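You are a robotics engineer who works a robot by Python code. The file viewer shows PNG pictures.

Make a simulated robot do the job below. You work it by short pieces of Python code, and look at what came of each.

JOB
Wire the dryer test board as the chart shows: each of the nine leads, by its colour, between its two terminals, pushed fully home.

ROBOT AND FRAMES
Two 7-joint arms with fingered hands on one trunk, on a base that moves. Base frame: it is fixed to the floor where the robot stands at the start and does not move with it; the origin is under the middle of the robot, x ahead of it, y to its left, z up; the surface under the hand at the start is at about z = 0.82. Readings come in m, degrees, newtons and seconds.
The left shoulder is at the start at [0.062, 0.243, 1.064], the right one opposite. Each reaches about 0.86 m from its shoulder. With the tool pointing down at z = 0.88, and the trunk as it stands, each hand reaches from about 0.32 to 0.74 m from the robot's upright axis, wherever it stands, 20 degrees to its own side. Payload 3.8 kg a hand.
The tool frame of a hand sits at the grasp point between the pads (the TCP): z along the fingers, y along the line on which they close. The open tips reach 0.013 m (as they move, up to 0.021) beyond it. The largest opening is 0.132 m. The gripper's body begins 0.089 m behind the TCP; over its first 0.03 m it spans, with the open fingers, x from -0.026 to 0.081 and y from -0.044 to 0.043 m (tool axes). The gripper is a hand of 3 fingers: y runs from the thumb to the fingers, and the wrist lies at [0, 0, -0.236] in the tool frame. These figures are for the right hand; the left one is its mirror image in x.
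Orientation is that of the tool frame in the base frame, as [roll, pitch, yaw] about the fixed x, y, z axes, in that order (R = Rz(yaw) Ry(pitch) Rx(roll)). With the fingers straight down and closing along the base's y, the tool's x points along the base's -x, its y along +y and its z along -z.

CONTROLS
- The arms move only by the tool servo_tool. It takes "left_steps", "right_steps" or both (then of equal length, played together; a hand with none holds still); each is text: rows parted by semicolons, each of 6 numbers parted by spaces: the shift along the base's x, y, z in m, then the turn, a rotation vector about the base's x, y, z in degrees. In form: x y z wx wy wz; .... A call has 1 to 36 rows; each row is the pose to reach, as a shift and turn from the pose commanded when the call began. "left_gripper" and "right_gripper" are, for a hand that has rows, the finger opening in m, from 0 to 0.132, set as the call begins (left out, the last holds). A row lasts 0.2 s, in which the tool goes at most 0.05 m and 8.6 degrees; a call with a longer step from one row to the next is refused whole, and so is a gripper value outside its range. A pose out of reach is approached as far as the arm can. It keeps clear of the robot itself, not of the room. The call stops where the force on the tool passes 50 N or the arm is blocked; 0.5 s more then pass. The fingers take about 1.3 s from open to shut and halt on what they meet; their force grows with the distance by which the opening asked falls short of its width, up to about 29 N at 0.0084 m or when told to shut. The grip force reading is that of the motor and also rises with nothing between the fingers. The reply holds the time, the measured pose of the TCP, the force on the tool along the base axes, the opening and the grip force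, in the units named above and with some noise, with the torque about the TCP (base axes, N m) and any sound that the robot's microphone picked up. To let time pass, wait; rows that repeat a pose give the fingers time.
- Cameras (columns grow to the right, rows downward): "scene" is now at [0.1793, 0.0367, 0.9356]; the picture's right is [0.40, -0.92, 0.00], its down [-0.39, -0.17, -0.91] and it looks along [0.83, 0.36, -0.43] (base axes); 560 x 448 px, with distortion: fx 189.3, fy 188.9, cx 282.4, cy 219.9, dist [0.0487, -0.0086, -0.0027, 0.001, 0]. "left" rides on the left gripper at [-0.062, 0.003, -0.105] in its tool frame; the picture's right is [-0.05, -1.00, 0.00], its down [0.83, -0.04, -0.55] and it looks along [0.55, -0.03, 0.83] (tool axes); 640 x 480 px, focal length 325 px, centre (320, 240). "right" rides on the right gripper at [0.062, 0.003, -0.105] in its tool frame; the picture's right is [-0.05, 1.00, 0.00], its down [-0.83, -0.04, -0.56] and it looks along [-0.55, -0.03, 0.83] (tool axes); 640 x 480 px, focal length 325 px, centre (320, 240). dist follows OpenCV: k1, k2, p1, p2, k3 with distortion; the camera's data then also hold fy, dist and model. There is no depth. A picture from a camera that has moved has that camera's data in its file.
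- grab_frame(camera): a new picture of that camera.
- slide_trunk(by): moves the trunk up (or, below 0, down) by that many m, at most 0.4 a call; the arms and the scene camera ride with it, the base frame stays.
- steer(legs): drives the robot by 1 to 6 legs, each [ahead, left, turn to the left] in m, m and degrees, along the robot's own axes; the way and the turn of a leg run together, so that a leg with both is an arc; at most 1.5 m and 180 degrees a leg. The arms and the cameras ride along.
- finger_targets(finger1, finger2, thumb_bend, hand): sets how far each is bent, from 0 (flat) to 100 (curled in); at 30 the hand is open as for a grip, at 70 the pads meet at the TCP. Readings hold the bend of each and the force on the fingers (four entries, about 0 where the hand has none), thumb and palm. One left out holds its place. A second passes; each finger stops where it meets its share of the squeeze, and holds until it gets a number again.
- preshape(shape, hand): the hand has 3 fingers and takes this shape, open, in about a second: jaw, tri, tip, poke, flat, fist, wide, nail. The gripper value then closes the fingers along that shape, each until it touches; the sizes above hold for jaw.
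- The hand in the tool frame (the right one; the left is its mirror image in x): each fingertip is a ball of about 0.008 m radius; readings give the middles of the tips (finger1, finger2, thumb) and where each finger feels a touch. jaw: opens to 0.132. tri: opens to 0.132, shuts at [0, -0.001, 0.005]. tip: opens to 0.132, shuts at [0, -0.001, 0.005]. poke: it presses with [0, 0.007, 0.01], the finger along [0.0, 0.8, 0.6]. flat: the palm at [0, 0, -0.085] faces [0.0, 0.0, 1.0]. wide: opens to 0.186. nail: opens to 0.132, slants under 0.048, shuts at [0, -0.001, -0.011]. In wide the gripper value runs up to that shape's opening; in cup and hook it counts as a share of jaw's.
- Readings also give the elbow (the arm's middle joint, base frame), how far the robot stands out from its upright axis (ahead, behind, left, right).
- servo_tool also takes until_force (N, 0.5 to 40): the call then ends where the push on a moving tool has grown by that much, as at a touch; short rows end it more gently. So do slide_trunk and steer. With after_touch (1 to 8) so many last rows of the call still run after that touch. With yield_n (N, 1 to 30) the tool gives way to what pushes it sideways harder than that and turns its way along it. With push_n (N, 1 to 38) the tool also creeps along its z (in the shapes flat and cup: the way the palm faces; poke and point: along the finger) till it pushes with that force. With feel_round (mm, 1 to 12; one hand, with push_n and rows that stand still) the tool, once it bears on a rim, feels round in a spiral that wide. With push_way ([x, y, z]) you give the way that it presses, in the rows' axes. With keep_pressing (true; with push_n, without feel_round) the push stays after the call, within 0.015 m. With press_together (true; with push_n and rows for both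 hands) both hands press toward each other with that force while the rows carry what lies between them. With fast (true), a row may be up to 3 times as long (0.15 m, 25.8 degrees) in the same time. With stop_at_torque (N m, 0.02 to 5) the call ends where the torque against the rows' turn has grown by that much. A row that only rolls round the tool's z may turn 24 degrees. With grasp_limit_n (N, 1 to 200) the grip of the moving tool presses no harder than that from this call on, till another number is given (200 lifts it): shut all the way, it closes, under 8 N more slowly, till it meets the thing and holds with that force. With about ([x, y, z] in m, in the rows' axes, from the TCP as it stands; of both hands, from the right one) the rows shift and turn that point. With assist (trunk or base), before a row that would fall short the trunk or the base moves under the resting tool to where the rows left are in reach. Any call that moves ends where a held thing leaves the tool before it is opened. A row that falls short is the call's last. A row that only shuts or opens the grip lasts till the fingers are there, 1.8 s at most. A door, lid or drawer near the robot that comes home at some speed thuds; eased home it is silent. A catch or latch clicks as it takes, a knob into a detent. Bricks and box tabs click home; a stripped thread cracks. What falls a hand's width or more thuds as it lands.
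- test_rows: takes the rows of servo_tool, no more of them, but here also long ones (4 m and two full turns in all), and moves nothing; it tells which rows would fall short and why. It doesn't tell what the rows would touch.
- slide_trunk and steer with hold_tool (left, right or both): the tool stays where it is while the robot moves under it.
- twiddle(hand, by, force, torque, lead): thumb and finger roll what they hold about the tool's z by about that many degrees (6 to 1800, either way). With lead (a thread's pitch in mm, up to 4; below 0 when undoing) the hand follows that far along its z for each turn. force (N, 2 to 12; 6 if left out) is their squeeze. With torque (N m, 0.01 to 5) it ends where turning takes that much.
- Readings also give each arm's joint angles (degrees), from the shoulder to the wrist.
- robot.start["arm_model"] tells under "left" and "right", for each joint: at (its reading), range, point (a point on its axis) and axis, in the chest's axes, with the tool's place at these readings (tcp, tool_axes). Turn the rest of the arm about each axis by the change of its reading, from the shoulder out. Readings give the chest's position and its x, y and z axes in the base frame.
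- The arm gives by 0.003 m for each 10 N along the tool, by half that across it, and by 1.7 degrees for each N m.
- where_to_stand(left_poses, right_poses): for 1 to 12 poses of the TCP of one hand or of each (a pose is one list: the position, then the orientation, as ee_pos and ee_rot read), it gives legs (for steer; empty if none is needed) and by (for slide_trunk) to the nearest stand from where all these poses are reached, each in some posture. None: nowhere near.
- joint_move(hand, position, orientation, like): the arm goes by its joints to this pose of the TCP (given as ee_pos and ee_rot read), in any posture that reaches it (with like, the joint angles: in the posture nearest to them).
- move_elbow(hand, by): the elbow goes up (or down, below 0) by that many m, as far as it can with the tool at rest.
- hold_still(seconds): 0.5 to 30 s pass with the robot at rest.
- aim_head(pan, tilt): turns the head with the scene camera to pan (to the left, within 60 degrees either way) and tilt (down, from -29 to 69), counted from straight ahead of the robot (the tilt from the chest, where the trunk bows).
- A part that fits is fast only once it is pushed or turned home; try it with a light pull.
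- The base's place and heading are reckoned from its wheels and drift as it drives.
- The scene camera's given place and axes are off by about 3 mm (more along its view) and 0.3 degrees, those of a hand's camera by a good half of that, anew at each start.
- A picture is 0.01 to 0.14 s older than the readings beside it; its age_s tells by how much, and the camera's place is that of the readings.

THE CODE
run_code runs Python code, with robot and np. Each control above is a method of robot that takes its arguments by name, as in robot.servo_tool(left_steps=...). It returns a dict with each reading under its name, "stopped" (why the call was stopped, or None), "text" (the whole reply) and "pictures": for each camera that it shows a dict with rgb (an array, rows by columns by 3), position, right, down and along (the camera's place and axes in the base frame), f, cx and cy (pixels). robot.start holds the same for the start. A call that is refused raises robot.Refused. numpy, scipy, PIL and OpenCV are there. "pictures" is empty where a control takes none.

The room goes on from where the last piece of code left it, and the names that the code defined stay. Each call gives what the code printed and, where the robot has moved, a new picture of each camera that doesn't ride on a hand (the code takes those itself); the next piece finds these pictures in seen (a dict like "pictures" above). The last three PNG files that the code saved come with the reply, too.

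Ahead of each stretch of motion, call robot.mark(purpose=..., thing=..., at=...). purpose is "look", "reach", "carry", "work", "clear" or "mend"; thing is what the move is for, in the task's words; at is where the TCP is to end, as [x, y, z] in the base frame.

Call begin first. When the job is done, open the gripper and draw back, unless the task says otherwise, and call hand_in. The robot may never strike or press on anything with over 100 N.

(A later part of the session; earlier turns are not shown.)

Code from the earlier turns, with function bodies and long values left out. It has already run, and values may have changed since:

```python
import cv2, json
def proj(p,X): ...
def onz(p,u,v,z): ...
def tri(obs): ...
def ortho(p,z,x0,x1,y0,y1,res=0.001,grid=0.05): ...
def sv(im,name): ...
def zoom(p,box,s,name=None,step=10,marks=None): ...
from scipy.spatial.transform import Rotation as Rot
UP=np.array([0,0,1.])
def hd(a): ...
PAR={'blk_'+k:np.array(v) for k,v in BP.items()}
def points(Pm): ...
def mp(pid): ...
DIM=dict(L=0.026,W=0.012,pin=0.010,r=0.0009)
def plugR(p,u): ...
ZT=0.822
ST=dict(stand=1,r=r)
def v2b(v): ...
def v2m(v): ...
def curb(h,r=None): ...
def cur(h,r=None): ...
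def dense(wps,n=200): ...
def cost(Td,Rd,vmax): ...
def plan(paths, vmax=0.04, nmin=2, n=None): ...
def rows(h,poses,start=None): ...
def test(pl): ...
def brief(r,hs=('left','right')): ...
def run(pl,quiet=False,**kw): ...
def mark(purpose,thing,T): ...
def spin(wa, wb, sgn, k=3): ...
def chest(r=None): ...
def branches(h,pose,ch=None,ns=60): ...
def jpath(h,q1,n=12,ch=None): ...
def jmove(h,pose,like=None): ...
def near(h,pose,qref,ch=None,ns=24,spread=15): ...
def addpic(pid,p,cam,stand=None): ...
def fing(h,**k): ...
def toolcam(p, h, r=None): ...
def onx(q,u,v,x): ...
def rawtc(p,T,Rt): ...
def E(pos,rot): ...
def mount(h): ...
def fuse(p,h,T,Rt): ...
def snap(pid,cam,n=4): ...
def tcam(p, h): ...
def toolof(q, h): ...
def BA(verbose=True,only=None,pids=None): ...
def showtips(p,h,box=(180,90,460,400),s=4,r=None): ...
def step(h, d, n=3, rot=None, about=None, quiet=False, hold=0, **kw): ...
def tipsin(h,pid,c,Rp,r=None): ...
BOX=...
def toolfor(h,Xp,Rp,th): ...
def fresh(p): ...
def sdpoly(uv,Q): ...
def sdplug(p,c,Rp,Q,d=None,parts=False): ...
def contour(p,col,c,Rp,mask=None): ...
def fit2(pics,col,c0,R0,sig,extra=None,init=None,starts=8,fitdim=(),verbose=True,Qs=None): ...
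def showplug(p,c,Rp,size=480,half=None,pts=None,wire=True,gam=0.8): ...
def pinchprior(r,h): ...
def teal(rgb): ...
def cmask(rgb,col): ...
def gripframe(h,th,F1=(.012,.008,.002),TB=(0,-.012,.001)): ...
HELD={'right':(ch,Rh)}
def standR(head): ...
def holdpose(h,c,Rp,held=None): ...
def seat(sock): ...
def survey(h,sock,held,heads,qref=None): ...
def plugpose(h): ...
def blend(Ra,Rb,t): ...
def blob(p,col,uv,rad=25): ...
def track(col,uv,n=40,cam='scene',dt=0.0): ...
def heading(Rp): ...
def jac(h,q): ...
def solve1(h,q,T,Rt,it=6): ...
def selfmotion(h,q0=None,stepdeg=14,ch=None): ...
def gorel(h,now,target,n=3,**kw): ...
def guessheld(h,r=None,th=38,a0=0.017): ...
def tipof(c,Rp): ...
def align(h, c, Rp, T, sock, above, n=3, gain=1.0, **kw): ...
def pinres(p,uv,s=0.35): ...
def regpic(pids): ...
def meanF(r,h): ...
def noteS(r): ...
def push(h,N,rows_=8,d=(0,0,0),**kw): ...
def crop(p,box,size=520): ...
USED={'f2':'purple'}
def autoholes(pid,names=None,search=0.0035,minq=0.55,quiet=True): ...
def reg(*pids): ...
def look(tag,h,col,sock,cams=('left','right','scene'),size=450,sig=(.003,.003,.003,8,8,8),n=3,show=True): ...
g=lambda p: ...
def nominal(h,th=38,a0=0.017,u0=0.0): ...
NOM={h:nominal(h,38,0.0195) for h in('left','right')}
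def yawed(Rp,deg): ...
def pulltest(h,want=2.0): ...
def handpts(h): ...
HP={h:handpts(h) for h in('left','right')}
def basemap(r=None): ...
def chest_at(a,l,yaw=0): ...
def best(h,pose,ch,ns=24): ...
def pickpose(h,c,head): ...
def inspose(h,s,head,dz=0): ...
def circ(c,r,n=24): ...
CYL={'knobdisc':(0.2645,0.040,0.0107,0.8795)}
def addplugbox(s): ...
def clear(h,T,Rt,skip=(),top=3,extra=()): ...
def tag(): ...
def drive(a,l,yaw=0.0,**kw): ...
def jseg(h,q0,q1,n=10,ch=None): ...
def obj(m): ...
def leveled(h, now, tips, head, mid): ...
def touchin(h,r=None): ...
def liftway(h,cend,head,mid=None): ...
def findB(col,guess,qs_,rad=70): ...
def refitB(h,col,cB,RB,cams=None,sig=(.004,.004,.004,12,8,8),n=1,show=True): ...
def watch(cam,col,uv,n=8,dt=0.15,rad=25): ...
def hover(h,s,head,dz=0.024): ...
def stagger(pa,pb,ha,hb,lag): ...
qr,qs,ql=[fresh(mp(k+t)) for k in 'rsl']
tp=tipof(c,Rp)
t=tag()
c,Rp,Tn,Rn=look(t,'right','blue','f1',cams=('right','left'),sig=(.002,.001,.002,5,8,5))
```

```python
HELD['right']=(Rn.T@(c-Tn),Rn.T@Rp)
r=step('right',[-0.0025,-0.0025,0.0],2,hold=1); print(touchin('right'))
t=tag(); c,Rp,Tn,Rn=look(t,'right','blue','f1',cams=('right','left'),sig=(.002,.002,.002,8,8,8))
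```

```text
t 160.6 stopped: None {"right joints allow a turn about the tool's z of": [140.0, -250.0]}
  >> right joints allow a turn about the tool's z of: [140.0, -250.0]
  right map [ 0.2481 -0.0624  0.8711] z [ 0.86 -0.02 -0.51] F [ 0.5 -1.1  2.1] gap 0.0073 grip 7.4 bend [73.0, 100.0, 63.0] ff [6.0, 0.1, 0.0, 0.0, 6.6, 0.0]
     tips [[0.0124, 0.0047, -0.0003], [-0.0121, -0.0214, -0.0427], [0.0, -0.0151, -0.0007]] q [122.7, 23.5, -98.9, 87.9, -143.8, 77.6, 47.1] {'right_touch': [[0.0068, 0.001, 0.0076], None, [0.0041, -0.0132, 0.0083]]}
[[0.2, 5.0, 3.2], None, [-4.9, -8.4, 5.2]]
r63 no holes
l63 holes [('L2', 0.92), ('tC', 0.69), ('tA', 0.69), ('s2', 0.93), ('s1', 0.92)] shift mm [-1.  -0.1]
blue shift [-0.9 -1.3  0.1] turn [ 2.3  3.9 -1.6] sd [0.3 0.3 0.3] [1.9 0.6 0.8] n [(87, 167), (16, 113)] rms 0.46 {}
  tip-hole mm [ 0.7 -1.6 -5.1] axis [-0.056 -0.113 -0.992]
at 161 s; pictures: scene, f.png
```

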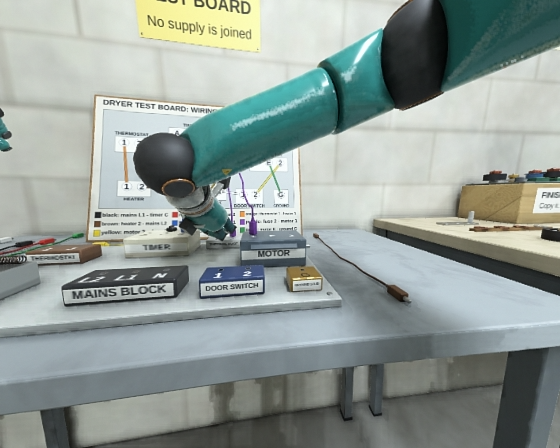

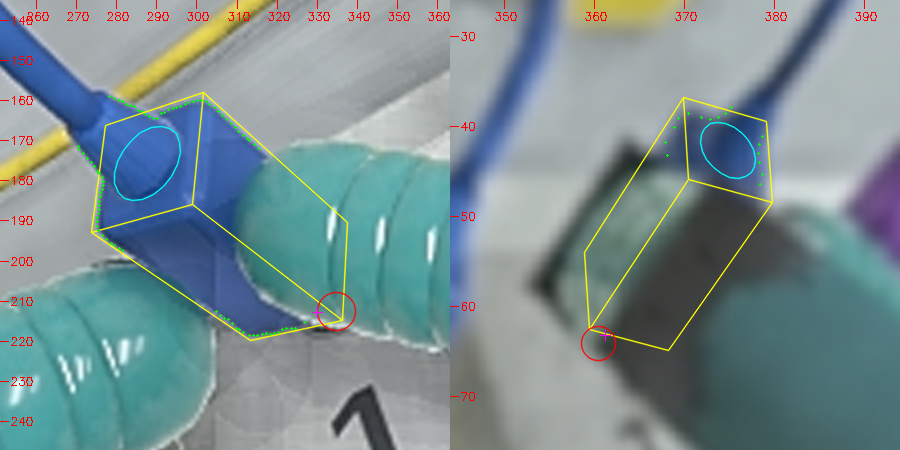

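```python
mark('mend','re-pinch blue plug in fuse 1',cur('right')[0]+[0.006,0,0.004])
r=fing('right',finger1=68.5,thumb_bend=59)
HELD['right']=(Rn.T@(c-Tn),Rn.T@Rp)
t=tag(); c,Rp,Tn,Rn=look(t,'right','blue','f1',cams=('right','left'),sig=(.003,.003,.003,20,8,8)); print(heading(Rp),tipsin('right','r'+t,c,Rp))
sv(zoom(mp('r'+t),(200,100,460,330),3),'a.png')
```

```text
t 161.7 stopped: None {}
  right map [ 0.2481 -0.0606  0.8698] z [ 0.86 -0.02 -0.52] F [-0.8 -0.1  0.6] gap 0.0198 grip 0.0 bend [68.0, 100.0, 60.0] ff [0.1, 0.0, 0.0, 0.1, 0.0, 0.0]
     tips [[0.0126, 0.0128, 0.0053], [-0.0121, -0.0214, -0.0427], [0.0003, -0.0199, -0.0012]] q [122.6, 23.4, -99.0, 87.9, -143.7, 77.5, 47.0] {}
r64 no holes
l64 holes [('L2', 0.92), ('tC', 0.69), ('tA', 0.68), ('s2', 0.93), ('s1', 0.91)] shift mm [-0.2 -0.4]
blue shift [-2.2  0.6  0.2] turn [ 0.4  0.5 -1. ] sd [0.3 0.2 0.2] [1.4 0.5 0.5] n [(155, 231), (16, 147)] rms 0.41 {}
  tip-hole mm [ 1.  -0.7 -5.2] axis [-0.045 -0.102 -0.994]
-21.478606816946435 [[  3.2  19.    0.1]
 [-18.4  -2.4  56.3]
 [ -6.9 -11.4  15.5]]
at 162 s; pictures: scene, f.png, a.png
```

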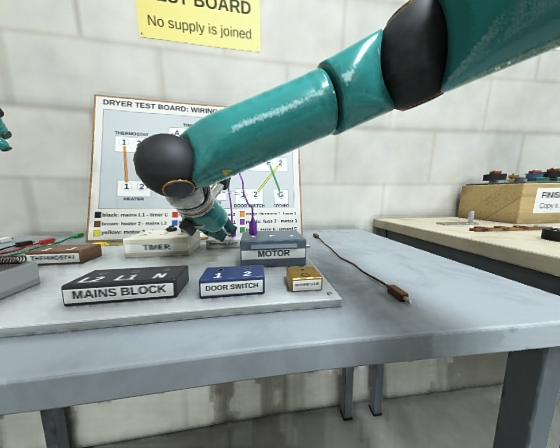

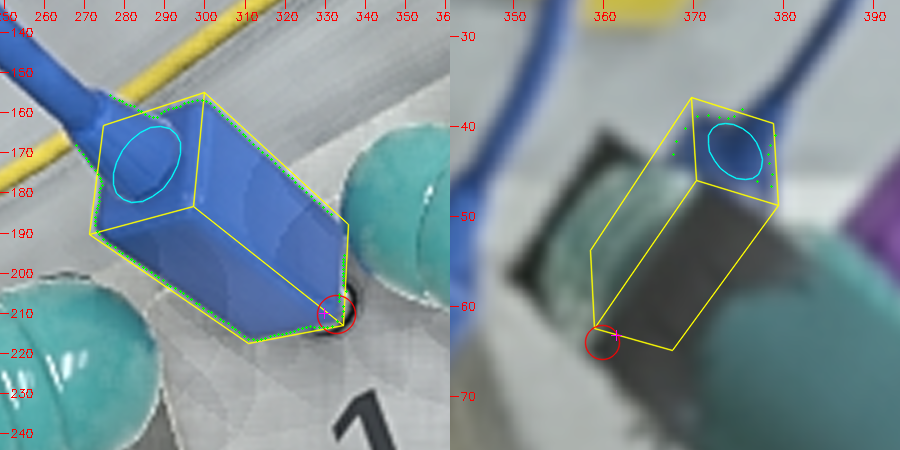

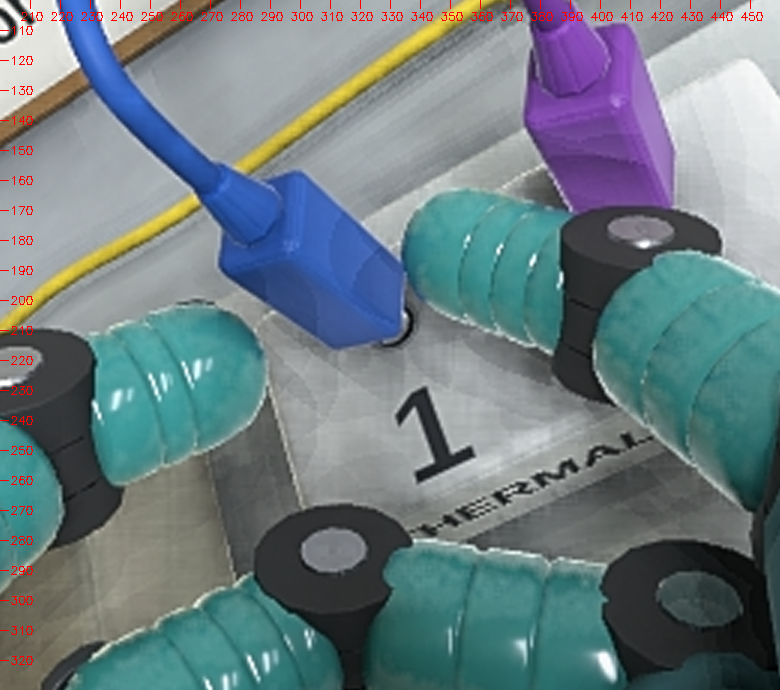

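```python
for hr in(-25,-20,-15,-10,-5,0,5):
    P_=inspose('right','f1',hr); print(hr,P_[1][:,2].round(2),clear('right',*P_,top=4),best('right',P_,chest()), Rot.from_matrix(P_[1]@Rn.T).as_rotvec(degrees=True).round(1))
print(cur('right')[1].round(2))
```

```text
-25 [ 0.64 -0.46 -0.61] [('wire_tB/thp', -7), ('plug_tB/thp', 5), ('timer/f2', 8), ('fuse/th', 10)] (22, [127, -1, -103, 43, -115, 88, 45], 1.09) [ -0.4   7.  -32.8]
-20 [ 0.68 -0.4  -0.61] [('wire_tB/thp', -5), ('plug_tB/thp', 4), ('fuse/th', 10), ('timer/f2', 10)] (26, [128, 4, -103, 52, -117, 86, 46], 1.1) [ -0.7   6.9 -27.8]
-15 [ 0.71 -0.34 -0.61] [('wire_tB/thp', -3), ('plug_tB/thp', 2), ('plug_f2/f1', 9), ('fuse/th', 10)] (30, [129, 8, -104, 60, -119, 84, 47], 1.11) [ -1.    6.9 -22.8]
-10 [ 0.74 -0.28 -0.61] [('wire_tB/thp', 0), ('plug_tB/thp', 2), ('plug_f2/f1', 8), ('fuse/th', 10)] (33, [129, 11, -104, 66, -121, 81, 46], 1.12) [ -1.3   6.8 -17.8]
-5 [ 0.76 -0.21 -0.61] [('wire_tB/thp', 0), ('plug_tB/thp', 2), ('plug_f2/f1', 6), ('fuse/th', 10)] (36, [128, 15, -103, 72, -124, 79, 45], 1.12) [ -1.6   6.7 -12.8]
0 [ 0.78 -0.15 -0.61] [('wire_tB/thp', 2), ('plug_tB/thp', 3), ('plug_f2/f1', 4), ('wire_f2/f1', 8)] (37, [133, 16, -109, 77, -122, 72, 47], 1.15) [-1.9  6.6 -7.8]
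5 [ 0.79 -0.08 -0.61] [('plug_f2/f1', 2), ('wire_tB/thp', 4), ('plug_tB/thp', 5), ('wire_f2/f1', 6)] (37, [132, 20, -109, 81, -125, 69, 46], 1.15) [-2.2  6.5 -2.8]
[[ 0.45 -0.25  0.86]
 [-0.46 -0.89 -0.02]
 [ 0.76 -0.39 -0.52]]
at 162 s; pictures: none, as the robot has not moved
```

```python
ql=mp('l'+t); im=zoom(ql,(300,0,480,140),6,step=10)
X,rad,nm=HP['right']; Wp=X@Rn.T+Tn
for w,r_,n_ in zip(Wp,rad,nm):
    if n_.startswith('th'):
        uv=proj(ql,w); cv2.circle(im,(int((uv[0]-300)*6),int(uv[1]*6)),int(6*ql['f']*r_/((w-ql['position'])@ql['along'])),(255,0,0),1)
sv(im,'a.png'); print(clear('right',Tn,Rn,top=5)); print([(n_,w.round(3),r_) for w,r_,n_ in zip(Wp,rad,nm) if n_.startswith('th')])
```

```text
[('plug_f2/f1', 8), ('fuse/f1m', 10), ('plug_tB/thm', 10), ('timer/thm', 11), ('wire_f2/f1', 12)]
[('th', array([ 0.251, -0.048,  0.876]), np.float64(0.0084)), ('th', array([ 0.248, -0.043,  0.881]), np.float64(0.008933333333333333)), ('th', array([ 0.245, -0.037,  0.886]), np.float64(0.009466666666666667)), ('th', array([ 0.242, -0.032,  0.891]), np.float64(0.01)), ('thm', array([ 0.242, -0.032,  0.891]), np.float64(0.012)), ('thm', array([ 0.235, -0.027,  0.898]), np.float64(0.012666666666666668)), ('thm', array([ 0.227, -0.023,  0.905]), np.float64(0.013333333333333332)), ('thm', array([ 0.22 , -0.019,  0.912]), np.float64(0.014)), ('thp', array([ 0.22 , -0.019,  0.912]), np.float64(0.015)), ('thp', array([ 0.206, -0.023,  0.917]), np.float64(0.015333333333333334)), ('thp', array([ 0.193, -0.028,  0.922]), np.float64(0.015666666666666666)), ('thp', array([ 0.179, -0.033,  0.928]), np.float64(0.016))]
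at 162 s; pictures: a.png
```

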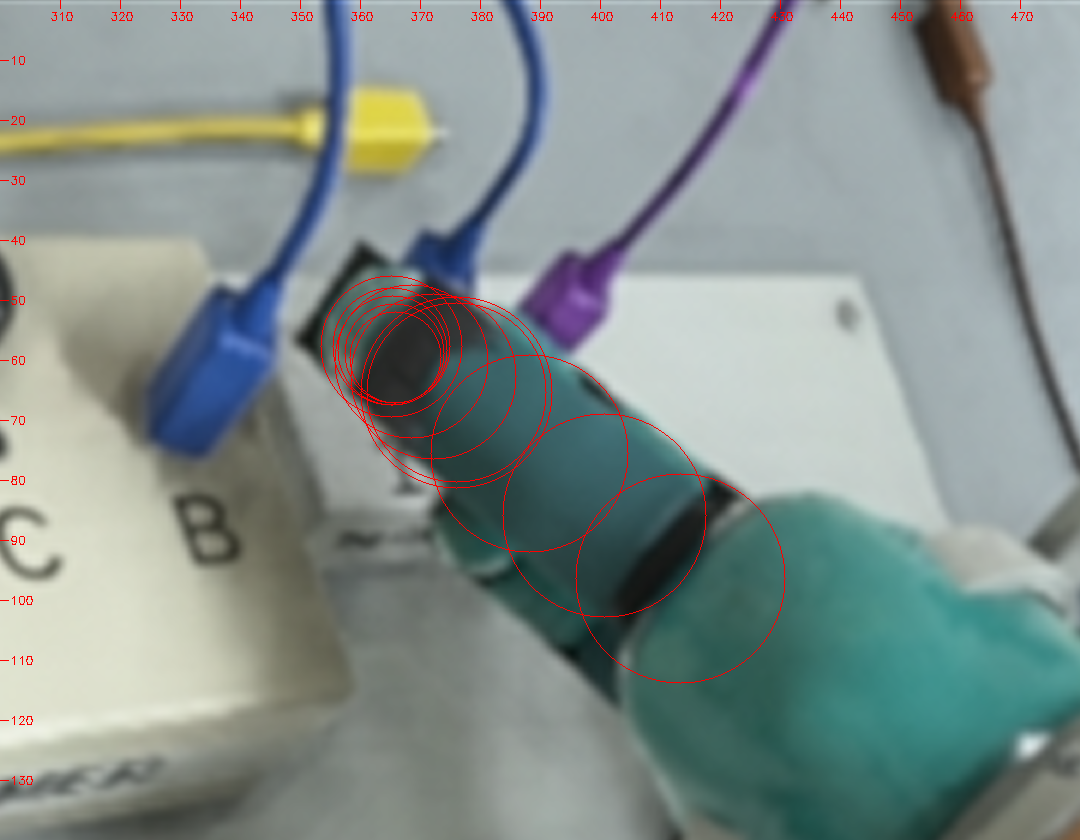

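```python
def tipgap(h,T,Rt,c,Rp,r=None):
    P=(np.array((r or ST['r'])[h+'_fingertips'])[[0,2]]@Rt.T+T-c)@Rp; d=np.abs(P)-np.array([DIM['L'],DIM['W'],DIM['W']])/2
    return ((np.linalg.norm(np.maximum(d,0),axis=1)-0.008)*1e3).round(1)
def repose(h,s,head,depth,du=0.0015,up=0.002,off=(0,0,0)):
    return holdpose(h,seat(s)+[0,0,0.010-depth+up]+hd(head)*du+np.array(off),standR(head),NOM[h])
G_=repose('right','f1',-5,0.0052,off=(0.0004,0.001,0))
for f in(0,.25,.5,.75,1): print(f,tipgap('right',Tn+(G_[0]-Tn)*f,blend(Rn,G_[1],f),c,Rp),clear('right',Tn+(G_[0]-Tn)*f,blend(Rn,G_[1],f),top=3))
print((G_[0]-Tn)*1e3)
```

```text
0 [5.4 3.5] [('plug_f2/f1', 8), ('fuse/f1m', 10), ('plug_tB/thm', 10)]
0.25 [5.4 1.3] [('plug_tB/thm', 7), ('wire_tB/thp', 7), ('plug_f2/f1', 8)]
0.5 [5.4 0.1] [('wire_tB/thp', 3), ('plug_tB/thm', 6), ('plug_f2/f1', 7)]
0.75 [5.4 0.2] [('wire_tB/thp', 0), ('plug_f2/f1', 6), ('plug_tB/thp', 6)]
1 [5.4 0.9] [('wire_tB/thp', -1), ('plug_f2/f1', 6), ('plug_tB/thp', 7)]
[ 9.22173327 -0.27558982  6.27209412]
at 162 s; pictures: none, as the robot has not moved
```

```python
r=gorel('right',(Tn,Rn),G_,4,quiet=True); print(r['stopped'],meanF(r,'right'),r['right_finger forces'])
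HELD['right']=(G_[1].T@(c-G_[0]),G_[1].T@Rp)
t=tag(); c,Rp,Tn,Rn=look(t,'right','blue','f1',cams=('right','left'),sig=(.002,.002,.002,15,5,5)); print(heading(Rp),tipsin('right','r'+t,c,Rp))
```

```text
move mm [ 9.2 -0.3  6.3] turn [ -1.6   6.7 -12.8]
None [-0.27116157 -0.67562667  0.1       ] [0.0, 0.0, 0.0, 0.0, 0.1, 0.0]
r65 no holes
l65 holes [('L2', 0.92), ('tC', 0.65), ('tA', 0.67), ('s2', 0.93), ('s1', 0.92)] shift mm [-0.6 -0.1]
blue shift [-1.7  0.7 -1.2] turn [ 0.2 -2.1 -3.1] sd [0.6 0.3 0.3] [1.4 0.7 0.5] n [(124, 211), (7, 81)] rms 0.47 {}
  tip-hole mm [ 0.4  0.2 -3.6] axis [-0.059 -0.038 -0.998]
-21.919920313616654 [[ -2.5  18.1  -4.2]
 [-25.  -17.   44.2]
 [ -9.8 -15.8   3.6]]
at 163 s; pictures: scene, f.png
```

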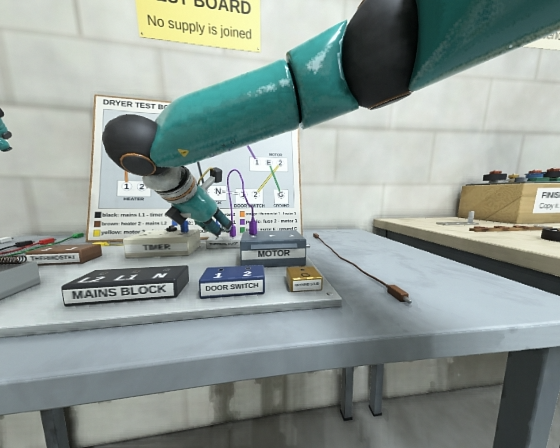

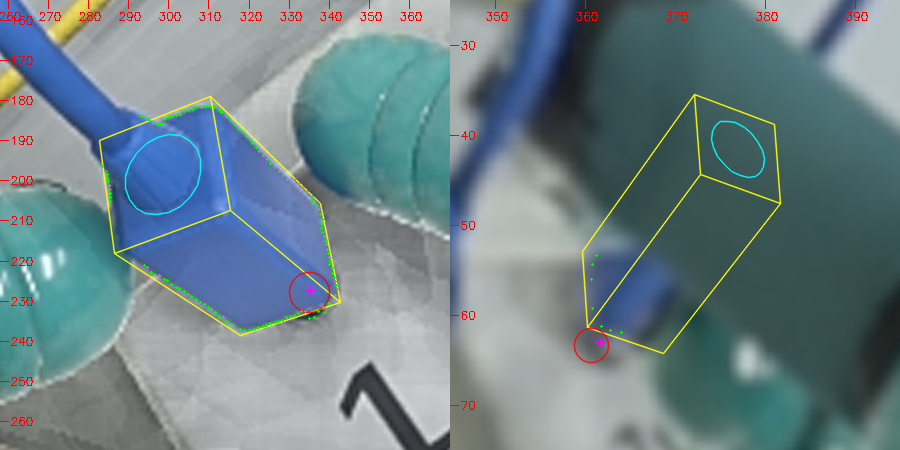

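```python
r=fing('right',finger1=82,thumb_bend=63)
HELD['right']=(Rn.T@(c-Tn),Rn.T@Rp)
t=tag(); c,Rp,Tn,Rn=look(t,'right','blue','f1',cams=('right','left'),sig=(.002,.002,.002,15,8,8)); HELD['right']=(Rn.T@(c-Tn),Rn.T@Rp); print(heading(Rp),tipsin('right','r'+t,c,Rp),touchin('right'))
```

```text
t 163.9 stopped: None {}
  right map [ 0.2558 -0.061   0.8759] z [ 0.77 -0.22 -0.61] F [0.7 0.4 0.9] gap 0.0081 grip 15.8 bend [71.0, 100.0, 64.0] ff [15.3, 0.1, 0.1, 0.0, 16.4, 0.0]
     tips [[0.0115, 0.0067, 0.0025], [-0.0121, -0.0214, -0.0427], [0.0, -0.0131, -0.0025]] q [123.7, 15.7, -94.6, 72.1, -131.2, 84.1, 41.3] {'right_touch': [[0.0093, 0.0014, 0.0015], None, [0.0029, -0.0078, -0.0004]]}
r66 no holes
l66 holes [('L2', 0.92), ('tC', 0.66), ('tA', 0.67), ('s2', 0.94), ('s1', 0.91)] shift mm [-0.3 -0.4]
blue shift [ 25.3  -7.8 -12.1] turn [ -4.1 -23.5   8.1] sd [0.4 0.2 0.2] [3.  1.3 1.3] n [(69, 166), (29, 81)] rms 0.8 {}
  tip-hole mm [  4.    2.5 -26.8] axis [-0.47  -0.029 -0.882]
-20.705989460877454 [[-21.2  22.8  22.4]
 [-25.   -8.5  71.3]
 [-23.2   0.6  29.5]] [[-22.4, 17.3, 23.8], None, [-22.4, 6.4, 26.9]]
at 164 s; pictures: scene, f.png
```

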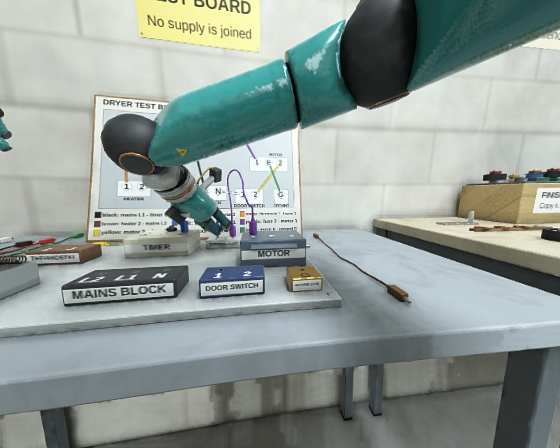

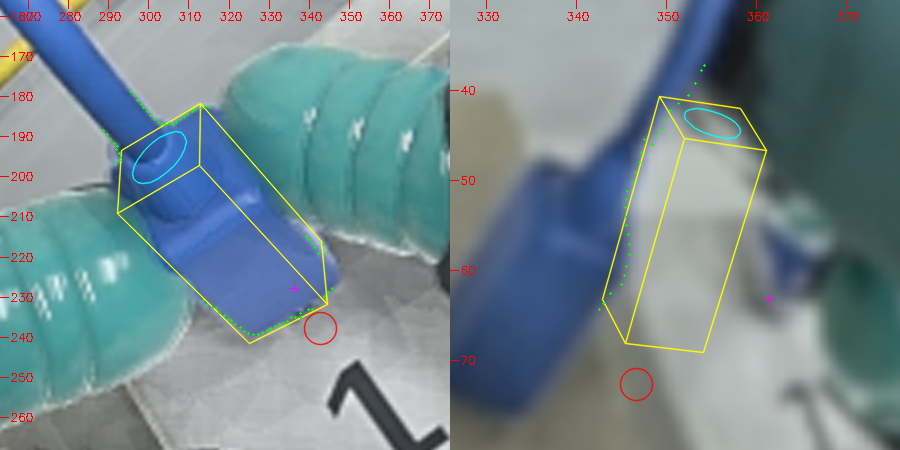

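```python
qr=fresh(mp('r'+t)); c,Rp=fit2([qr],'blue',seat('f1')+[0,0,0.0055],standR(-15),(.001,.001,.002,15,4,4),starts=6)
HELD['right']=(Rn.T@(c-Tn),Rn.T@Rp); print(((tipof(c,Rp)-points(PAR)['f1'])*1e3).round(1),Rp[:,0].round(3),heading(Rp),touchin('right'))
mark('work','press blue plug home in fuse 1',cur('right')[0]+[0,0,-0.007])
r=push('right',16,10); print(touchin('right'))
t=tag(); c,Rp,Tn,Rn=look(t,'right','blue','f1',cams=('right',),sig=(.002,.001,.001,5,5,5))
```

```text
blue shift [ 0.9 -0.3 -0.7] turn [-12.2  -0.1  -1.1] sd [1.3 0.4 0.7] [2.2 1.1 1.1] n [(61, 160)] rms 0.69 {}
[ 0.8  0.5 -5.4] [ 0.002  0.018 -1.   ] -2.823617524164974 [[-9.2, 5.0, -0.0], None, [-8.4, -6.3, 0.2]]
push 16 down 10.0 z [ 0.2581 -0.0637  0.8659] F [ 0.9 -0.6 10.7] [19.2, 0.0, 0.0, 0.1, 14.7, 0.0] [0.012, 0.0027, 0.0008] [-0.0009, -0.0161, -0.003] None ['heard: snap']
[[-11.1, 2.6, 0.2], None, [-10.7, -8.8, 0.3]]
r67 no holes
blue shift [-3.5 -2.9 -0.2] turn [-0.8 -1.8  1.2] sd [1.2 0.2 0.7] [1.7 1.1 0.7] n [(66, 143)] rms 0.42 {}
  tip-hole mm [  2.4   0.1 -12. ] axis [-0.019  0.001 -1.   ]
at 166 s; pictures: scene, f.png
```

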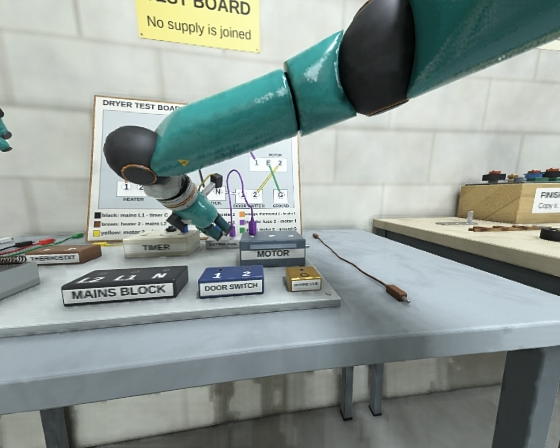

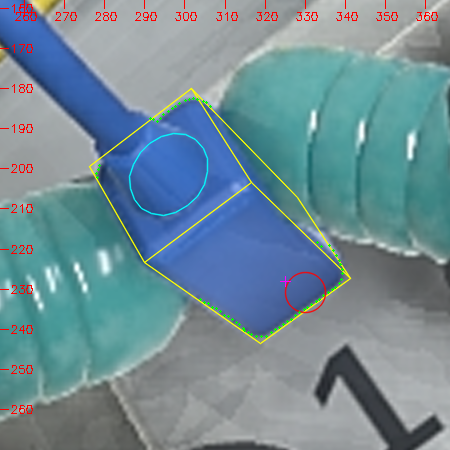

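```python
mark('work','light pull on blue plug in fuse 1',cur('right')[0]+[0,0,0.006])
ok=pulltest('right'); print(ok)
if ok:
    mark('clear','blue plug in fuse 1',[0.1,-0.05,1.0])
    r=fing('right',finger1=68.5,thumb_bend=60)
    USED['f1']='blue'; addplugbox('f1')
    t=tag(); snap('r'+t,'right',3); snap('l'+t,'left',3); qr,ql=reg('r'+t,'l'+t)
    c,Rp=fit2([qr],'blue',seat('f1'),standR(-10),(.0005,.0005,.004,20,2,2)); print('depth',((points(PAR)['f1']-tipof(c,Rp))*1e3).round(1),tipsin('right','r'+t,c,Rp))
    sv(np.hstack([showplug(qr,c,Rp,500,half=90),showplug(ql,c,Rp,500,half=60,wire=False)]),'c.png')
```

```text
pull [np.float64(10.7), (np.float64(8.9), np.float64(0.4), []), (np.float64(2.2), np.float64(0.0), []), (np.float64(1.9), np.float64(0.2), []), (np.float64(2.0), np.float64(-2.8), [])] rose 3.7
True
t 170.6 stopped: None {}
  right map [ 0.2569 -0.0624  0.8729] z [ 0.77 -0.21 -0.61] F [ 0.5  0.9 -0.7] gap 0.0192 grip 0.1 bend [68.0, 100.0, 60.0] ff [0.0, 0.0, 0.0, 0.1, 0.0, 0.1]
     tips [[0.0125, 0.0116, 0.0064], [-0.0121, -0.0214, -0.0427], [0.0001, -0.0199, -0.0013]] q [123.3, 15.6, -94.7, 71.9, -131.6, 83.9, 41.5] {}
r68 no holes
l68 holes [('L2', 0.92), ('tC', 0.65), ('tA', 0.68), ('s2', 0.93), ('s1', 0.92)] shift mm [-0.1 -0.2]
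blue shift [-0.2  0.8 -1.5] turn [-10.7  -1.2  -1.1] sd [0.6 0.1 0.3] [0.8 0.7 0.4] n [(118, 206)] rms 0.47 {}
depth [-0.9  0.6  9.8] [[ -7.2  15.8   0.1]
 [-28.3 -35.6  31.9]
 [-12.5 -18.2  -4.3]]
at 171 s; pictures: scene, c.png
```

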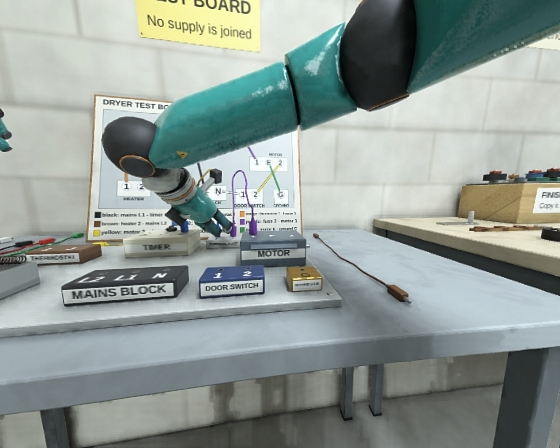

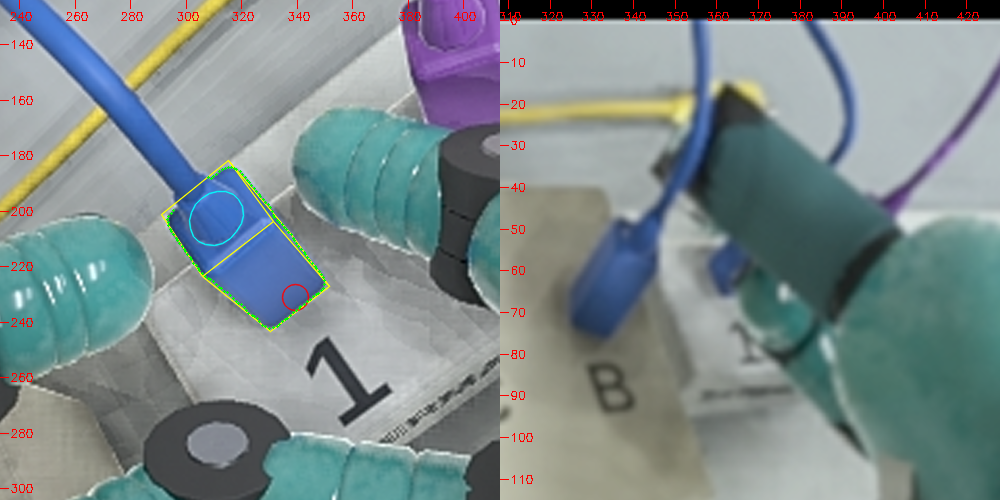

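```python
def scan(h,s,extra=(),heads=range(-120,121,15)):
    out=[]
    for hd_ in heads:
        cl=clear(h,*inspose(h,s,hd_),top=1,extra=extra)[0]; out.append('%d:%d(%s)'%(hd_,cl[1],cl[0]))
    print(h,s,extra,' '.join(out))
hs=range(-90,91,15)
for h in('left','right'):
    scan(h,'tC',(),hs); scan(h,'tC',('tA',),hs); scan(h,'tA',(),hs); scan(h,'tA',('tC',),hs); scan(h,'s2',('tA',),hs)
print(BOX,CYL)
```

```text
left tC () -90:0(knob/f1) -75:0(knob/f1) -60:1(knob/f1) -45:3(knob/f1) -30:5(plug_tB/thm) -15:-1(plug_tB/thm) 0:-8(wire_tB/thm) 15:-14(wire_tB/thm) 30:-7(wire_tB/thm) 45:-6(plug_tB/f2) 60:-12(plug_tB/f2) 75:-14(plug_tB/f2) 90:-14(plug_tB/f2m)
left tC ('tA',) -90:-14(plug_tA/f2m) -75:-6(plug_tA/f2m) -60:-8(plug_tA/f1m) -45:-14(plug_tA/f1m) -30:-12(plug_tA/f1m) -15:-3(plug_tA/f1m) 0:-8(wire_tB/thm) 15:-14(wire_tB/thm) 30:-7(wire_tB/thm) 45:-6(plug_tB/f2) 60:-12(plug_tB/f2) 75:-14(plug_tB/f2) 90:-14(plug_tB/f2m)
left tA () -90:11(timer/th) -75:11(timer/th) -60:11(timer/th) -45:11(timer/th) -30:11(timer/th) -15:10(timer/f2m) 0:10(timer/f2m) 15:7(wire_tB/thp) 30:5(wire_tB/thp) 45:5(wire_tB/thp) 60:9(timer/f2m) 75:5(knob/f2) 90:-7(plug_tB/f2p)
left tA ('tC',) -90:11(timer/th) -75:11(timer/th) -60:11(timer/th) -45:11(timer/th) -30:5(plug_tC/thm) -15:-1(plug_tC/thm) 0:-8(wire_tC/thm) 15:-14(wire_tC/thm) 30:-7(wire_tC/thm) 45:-6(plug_tC/f2) 60:-12(plug_tC/f2) 75:-14(plug_tC/f2) 90:-14(plug_tC/f2m)
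left s2 ('tA',) -90:9(thermo/f2m) -75:9(thermo/f2m) -60:9(thermo/f2m) -45:9(thermo/f2m) -30:11(thermo/th) -15:11(thermo/th) 0:11(thermo/th) 15:11(thermo/th) 30:11(thermo/th) 45:11(thermo/th) 60:11(thermo/th) 75:11(thermo/th) 90:-3(wire_tA/lamp)
right tC () -90:-1(knob/th) -75:-1(knob/th) -60:0(knob/th) -45:3(knob/th) -30:5(knob/th) -15:7(knob/th) 0:4(plug_tB/f1) 15:-3(plug_tB/f1m) 30:-12(plug_tB/f1m) 45:-14(plug_tB/f1m) 60:-8(plug_tB/f1m) 75:-6(plug_tB/f2m) 90:-14(plug_tB/f2m)
right tC ('tA',) -90:-14(plug_tA/f2m) -75:-14(plug_tA/f2) -60:-12(plug_tA/f2) -45:-6(plug_tA/f2) -30:-7(wire_tA/thm) -15:-14(wire_tA/thm) 0:-8(wire_tA/thm) 15:-3(plug_tB/f1m) 30:-12(plug_tB/f1m) 45:-14(plug_tB/f1m) 60:-8(plug_tB/f1m) 75:-6(plug_tB/f2m) 90:-14(plug_tB/f2m)
right tA () -90:11(timer/th) -75:11(timer/th) -60:11(timer/th) -45:11(timer/th) -30:10(timer/f2m) -15:10(timer/f2m) 0:10(timer/f2m) 15:9(timer/f2m) 30:9(timer/f2m) 45:0(wire_tB/f1p) 60:-10(wire_tB/f1p) 75:-9(plug_tB/f2p) 90:-7(plug_tB/f2p)
right tA ('tC',) -90:11(timer/th) -75:11(timer/th) -60:11(timer/th) -45:11(timer/th) -30:10(timer/f2m) -15:9(plug_tC/f1) 0:4(plug_tC/f1) 15:-3(plug_tC/f1m) 30:-12(plug_tC/f1m) 45:-14(plug_tC/f1m) 60:-10(wire_tB/f1p) 75:-9(plug_tB/f2p) 90:-14(plug_tC/f2m)
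right s2 ('tA',) -90:9(thermo/f2m) -75:9(thermo/f2m) -60:10(thermo/f2m) -45:11(thermo/th) -30:11(thermo/th) -15:11(thermo/th) 0:11(thermo/th) 15:11(thermo/th) 30:11(thermo/th) 45:11(thermo/th) 60:11(timer/f2m) 75:6(timer/f2p) 90:6(timer/f2p)
{'table': (-0.05, 0.55, -0.57, 0.57, 0.78, 0.822), 'board': (0, 0.3, -0.26, 0.26, 0.8, 0.8325), 'G': (0.02, 0.063, -0.243, -0.2, 0.8, 0.8535), 'door': (0.02, 0.058, -0.164, -0.086, 0.8, 0.8595), 'mains': (0.026, 0.07, -0.057, 0.057, 0.8, 0.8595), 'heater': (0.024, 0.097, 0.142, 0.219, 0.8, 0.8675), 'coil': (0.083, 0.096, 0.146, 0.215, 0.8, 0.879), 'motor': (0.108, 0.19, -0.244, -0.127, 0.8, 0.8835), 'shaft': (0.145, 0.157, -0.267, -0.24, 0.85, 0.863), 'fuse': (0.232, 0.272, -0.119, -0.042, 0.8, 0.8555), 'timer': (0.19, 0.274, -0.017, 0.096, 0.8, 0.8727), 'knob': (0.254, 0.276, 0.038, 0.042, 0.8, 0.885), 'thermo': (0.17, 0.215, 0.152, 0.228, 0.8, 0.8595), 'chart': (0.385, 0.41, -0.305, 0.305, 0.8, 1.25), 'wallL': (-1, 1, 0.74, 0.9, 0, 2), 'wallB': (0.55, 0.7, -2, 2, 0, 2), 'bench': (-0.06, 0.56, -1.5, -0.6, 0, 0.92)} {'knobdisc': (0.2645, 0.04, 0.0107, 0.8795), 'plug_f2': (np.float64(0.2603721940365832), np.float64(-0.09820832542330443), 0.0072, np.float64(0.8817970013414372)), 'wire_f2': (np.float64(0.2603721940365832), np.float64(-0.09820832542330443), 0.003, np.float64(0.9047970013414373)), 'plug_m1': (np.float64(0.15541423533893214), np.float64(-0.14916010792842377), 0.0072, np.float64(0.9098996081343091)), 'wire_m1': (np.float64(0.15541423533893214), np.float64(-0.14916010792842377), 0.003, np.float64(0.9328996081343092)), 'plug_tB': (np.float64(0.2404446272296921), np.float64(0.003850922521610824), 0.0072, np.float64(0.8997711612914276)), 'wire_tB': (np.float64(0.2404446272296921), np.float64(0.003850922521610824), 0.003, np.float64(0.9227711612914277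)), 'plug_f1': (np.float64(0.2603721940365832), np.float64(-0.06216342555674179), 0.0072, np.float64(0.8817970013414372)), 'wire_f1': (np.float64(0.2603721940365832), np.float64(-0.06216342555674179), 0.003, np.float64(0.9047970013414373))}
at 171 s; pictures: none, as the robot has not moved
```

```python
import itertools
for D in(0.28,0.34,0.40):
    for bl in(0.05,0.12,0.2):
        ch=chest_at(-D,bl); o=[]
        o.append(best('left',pickpose('left',(0.015,0.428),180),ch))
        o.append(best('right',inspose('right','tC',-8),ch))
        o.append(best('left',inspose('left','L1',-70),ch))
        o.append(best('left',inspose('left','tA',-45),ch))
        o.append(best('right',inspose('right','s2',20),ch))
        print(D,bl,[None if x is None else x[0] for x in o],o[0])
ims=[]
for pid in ('r50','r55'):
    ims.append(ortho(mp(pid),ZT+0.005,-0.06,0.55,0.25,0.58,res=0.0008))
sv(np.hstack(ims),'a.png')
```

```text
0.28 0.05 [17, 23, None, 10, 30] (17, [110, 95, -99, 119, -69, 98, -18], 1.14)
0.28 0.12 [21, 17, 0, 15, 17] (21, [116, 86, -103, 122, -64, 93, -7], 1.15)
0.28 0.2 [21, 8, 11, 17, 5] (21, [113, 73, -96, 122, -60, 91, 5], 1.13)
0.34 0.05 [15, 27, None, 22, 30] (15, [114, 87, -103, 105, -67, 99, -24], 1.14)
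0.34 0.12 [18, 27, 8, 19, 23] (18, [116, 79, -103, 108, -62, 96, -14], 1.14)
0.34 0.2 [22, 19, 15, 19, 15] (22, [119, 68, -102, 108, -57, 92, -4], 1.14)
0.4 0.05 [14, 32, 11, 28, 27] (14, [118, 77, -108, 90, -64, 100, -32], 1.14)
0.4 0.12 [17, 33, 18, 25, None] (17, [120, 71, -108, 93, -60, 97, -23], 1.15)
0.4 0.2 [20, 27, 20, 26, 16] (20, [122, 61, -107, 93, -55, 95, -14], 1.15)
at 171 s; pictures: a.png
```

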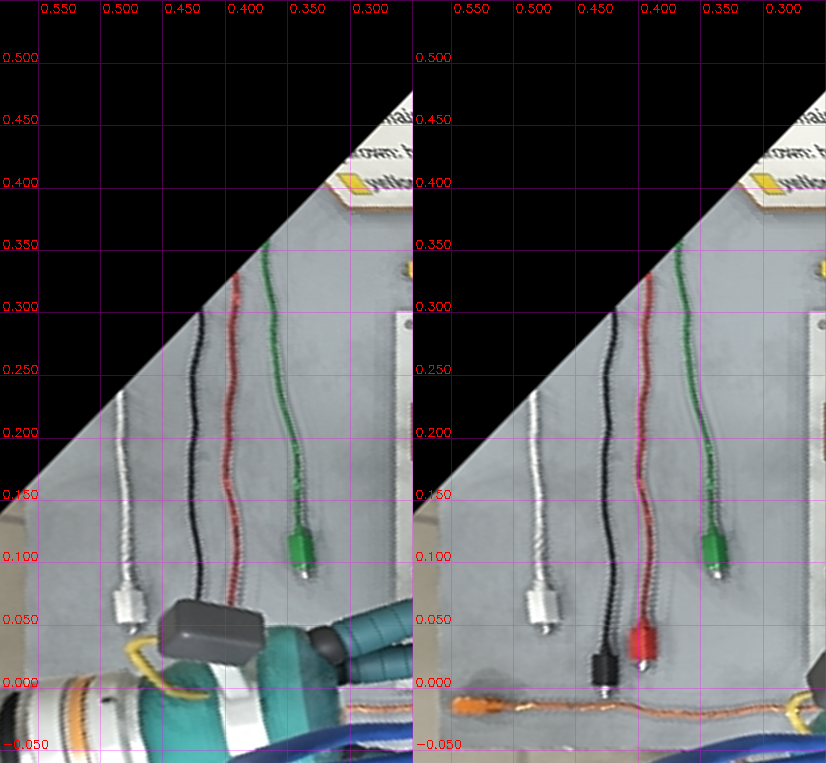

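```python
BL=0.16; sh=np.array([0,basemap()[1]-BL,0]); print(basemap(),sh)
TR,RR=cur('right')
waitR=holdpose('right',np.array([0.01,0.07,0.985])+sh,standR(90),NOM['right'])
WR=[(TR-hd(-5)*0.03+[0,0,0.012],RR),(TR-hd(0)*0.09+[0,0,0.06],yawed(RR,8)),(np.array([0.08,-0.09,0.985]),yawed(RR,40)),waitR]
Pk=pickpose('left',(0.015,0.427),180); preL=(Pk[0]+sh+[0.01,0,0.115],Pk[1])
pl=plan({'right':WR,'left':[preL]},vmax=0.035); print(len(pl['left']),test(pl))
print([clear('right',*p,top=1)[0] for p in pl['right']]); print([clear('left',*p,top=1)[0] for p in pl['left']])
```

```text
(np.float64(-0.40047076802117143), np.float64(-0.1444056841174605), np.float64(-0.02257573886484021)) [ 0.         -0.30440568  0.        ]
17 every row is in reach
left fingertips at the last pose, as now bent (base frame): [[0.4, 0.387, 0.946], [0.427, 0.343, 0.982], [0.41, 0.352, 0.942]]
right fingertips at the last pose, as now bent (base frame): [[0.437, 0.016, 0.988], [0.395, -0.024, 1.01], [0.405, 0.014, 0.993]]
[('wire_tB/thp', 0), ('wire_tB/thm', 15), ('wire_tB/thm', 37), ('wire_m1/f1m', 45), ('wire_m1/f1m', 51), ('wire_m1/f1m', 62), ('wire_m1/f1m', 74), ('wire_m1/f1m', 83), ('wire_m1/f1m', 89), ('wire_m1/f1m', 94), ('wire_m1/f1m', 101), ('wire_m1/f1m', 109), ('motor/f1m', 118), ('motor/f1m', 120), ('motor/f1m', 122), ('motor/f1m', 123), ('motor/f1m', 123)]
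[('coil/f1m', 134), ('coil/f1', 131), ('coil/f1', 125), ('coil/f1', 120), ('coil/f1', 114), ('coil/f1', 109), ('coil/f1', 104), ('coil/f1', 99), ('coil/f1', 94), ('coil/f1', 90), ('coil/f1', 86), ('coil/f1', 83), ('coil/f1', 81), ('coil/f1', 79), ('heater/f1', 75), ('heater/f1', 72), ('heater/f1', 71)]
at 171 s; pictures: scene
```

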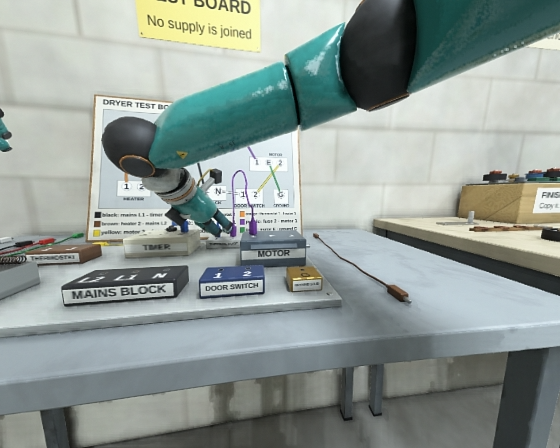

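```python
mark('clear','blue lead',waitR[0])
r=run(pl)
mark('reach','black lead plug',Pk[0])
t=drive(-0.40,BL)
brief(ST['r'])
sv(np.hstack([np.asarray(mp('l'+t)['rgb']).astype(np.uint8),np.asarray(mp('r'+t)['rgb']).astype(np.uint8)]),'a.png')
```

```text
t 174.8 stopped: None {"left joints allow a turn about the tool's z of": [160.0, -200.0], "right joints allow a turn about the tool's z of": [270.0, -80.0]}
  >> left joints allow a turn about the tool's z of: [160.0, -200.0]
  >> right joints allow a turn about the tool's z of: [270.0, -80.0]
  right map [ 0.0089 -0.2379  0.9864] z [ 0.15  0.78 -0.61] F [-0.4  0.   0.2] gap 0.017 grip 0.1 bend [69.0, 100.0, 61.0] ff [0.0, 0.0, 0.1, 0.1, 0.0, 0.0]
     tips [[0.012, 0.0097, 0.0054], [-0.0121, -0.0214, -0.0427], [-0.0007, -0.0192, -0.0014]] q [86.9, 95.8, -49.4, 133.6, -56.2, 39.9, -94.1] {}
  left map [0.0259 0.1241 0.9504] z [-0.58  0.15 -0.8 ] F [-0.6  0.3  0.2] gap 0.0218 grip 0.0 bend [68.0, 100.0, 58.0] ff [0.1, 0.1, 0.0, 0.1, 0.0, 0.0]
     tips [[-0.0122, 0.0122, 0.0045], [0.0122, -0.0218, -0.0438], [0.0001, -0.0225, -0.0014]] q [121.1, 69.5, -88.0, 90.7, -55.4, 115.7, -11.9] {}
   off target mm [-1.6  1.2  0.2] deg 0.23
   off target mm [0.4 1.1 0.7] deg 0.22
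stopped None []
l69 no holes
r69 holes [('h2', 0.77), ('h1', 0.8), ('s2', 0.75)] shift mm [1.2 2. ]
s69 holes [('G', 0.62), ('h2', 0.65), ('h1', 0.67)] shift mm [-0.4  2.8]
drift [ 0.4  2.4 -1.2] base [-0.402  0.165 -0.256]
t 177.9 stopped: None {}
  left map [0.0273 0.4285 0.9501] z [-0.58  0.15 -0.8 ] F [ 0.4 -0.4  1. ] gap 0.0218 grip 0.1 bend [68.0, 100.0, 58.0] ff [0.0, 0.0, 0.1, 0.0, 0.1, 0.1]
     tips [[-0.0122, 0.0122, 0.0045], [0.0122, -0.0218, -0.0438], [0.0001, -0.0225, -0.0014]] q [121.0, 69.5, -87.9, 90.8, -55.4, 115.6, -11.9] {}
  right map [0.0098 0.0663 0.9859] z [ 0.15  0.78 -0.61] F [ 0.2 -0.  -0.3] gap 0.017 grip 0.0 bend [69.0, 100.0, 61.0] ff [0.0, 0.0, 0.1, 0.0, 0.0, 0.0]
     tips [[0.012, 0.0097, 0.0054], [-0.0121, -0.0214, -0.0427], [-0.0007, -0.0192, -0.0014]] q [87.0, 95.7, -49.4, 133.6, -56.3, 40.0, -93.9] {}
at 178 s; pictures: scene, a.png
```

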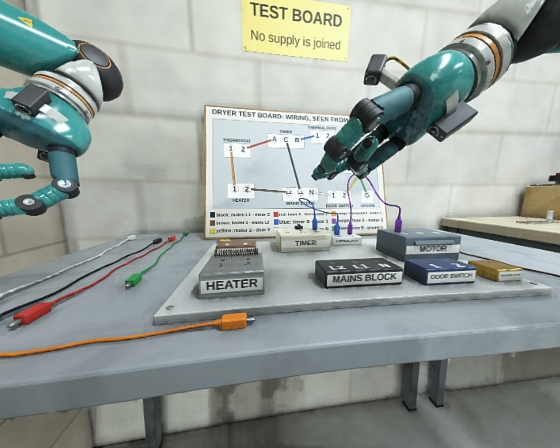

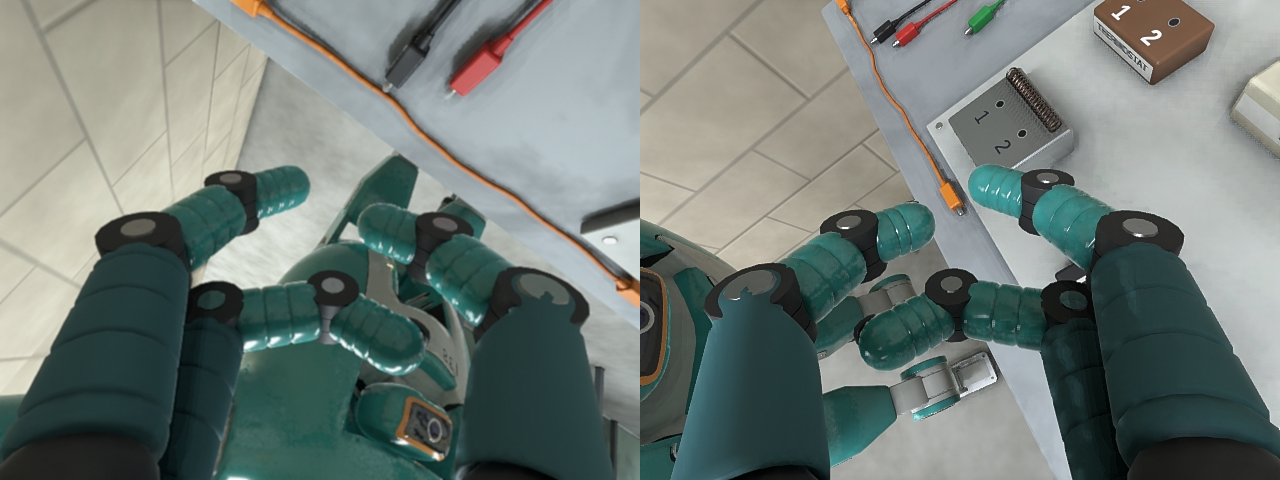

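```python
t=tag()
for c_ in ('left','right'): snap(c_[0]+t,c_,4)
ql,qr=reg('l'+t,'r'+t)
Xk,e=tri([(ql,405,66),(qr,244,32)]); print(Xk,e, onz(ql,405,66,ZT+0.0056))
Xr,e=tri([(ql,475,71),(qr,267,35)]); print(Xr,e, onz(ql,475,71,ZT+0.0056))
ck,Rk=fit2([ql,qr],'black',np.r_[Xk[:2],ZT+0.0056],plugR(hd(180),UP),(.004,.004,.0007,2,2,10))
cr_,Rr_=fit2([ql,qr],'red',np.r_[Xr[:2],ZT+0.0056],plugR(hd(180),UP),(.004,.004,.0007,2,2,10))
print(ck,Rk[:,0],cr_,Rr_[:,0])
m=cmask(ql['rgb'],'black'); qm=dict(ql,rgb=np.repeat(m[...,None]*255,3,2))
sv(np.hstack([showplug(ql,ck,Rk,450,half=45),showplug(qm,ck,Rk,450,half=45),showplug(ql,cr_,Rr_,450,half=45),showplug(qr,ck,Rk,450,half=30)]),'c.png')
```

```text
l70 no holes
r70 holes [('h2', 0.77), ('h1', 0.8), ('s2', 0.75)] shift mm [ 0.3 -0.2]
[0.01322771 0.42590969 0.82767074] [array([ 0.57, -0.47]), array([-0.31, -0.01])] [0.01275185 0.42599152 0.8276    ]
[0.03466454 0.3949964  0.82702649] [array([ 0.46, -0.32]), array([-0.21,  0.02])] [0.03469993 0.39520113 0.8276    ]
black shift [-0.7 -1.9 -1. ] turn [ 7.3 -4.9  9.3] sd [0.3 0.2 0.3] [2.5 1.6 1.1] n [(51, 195), (54, 85)] rms 0.84 {}
red shift [-0.8 -1.  -0.3] turn [-0.4 -0.3 -0. ] sd [0.1 0.1 0.2] [0.9 1.  0.4] n [(143, 210), (60, 92)] rms 0.4 {}
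[0.01395238 0.42778453 0.82660284] [-0.98329027 -0.15502359  0.09543551] [0.03549849 0.39602999 0.82725459] [-9.99981184e-01  7.02252122e-04  6.09416887e-03]
at 178 s; pictures: c.png
```

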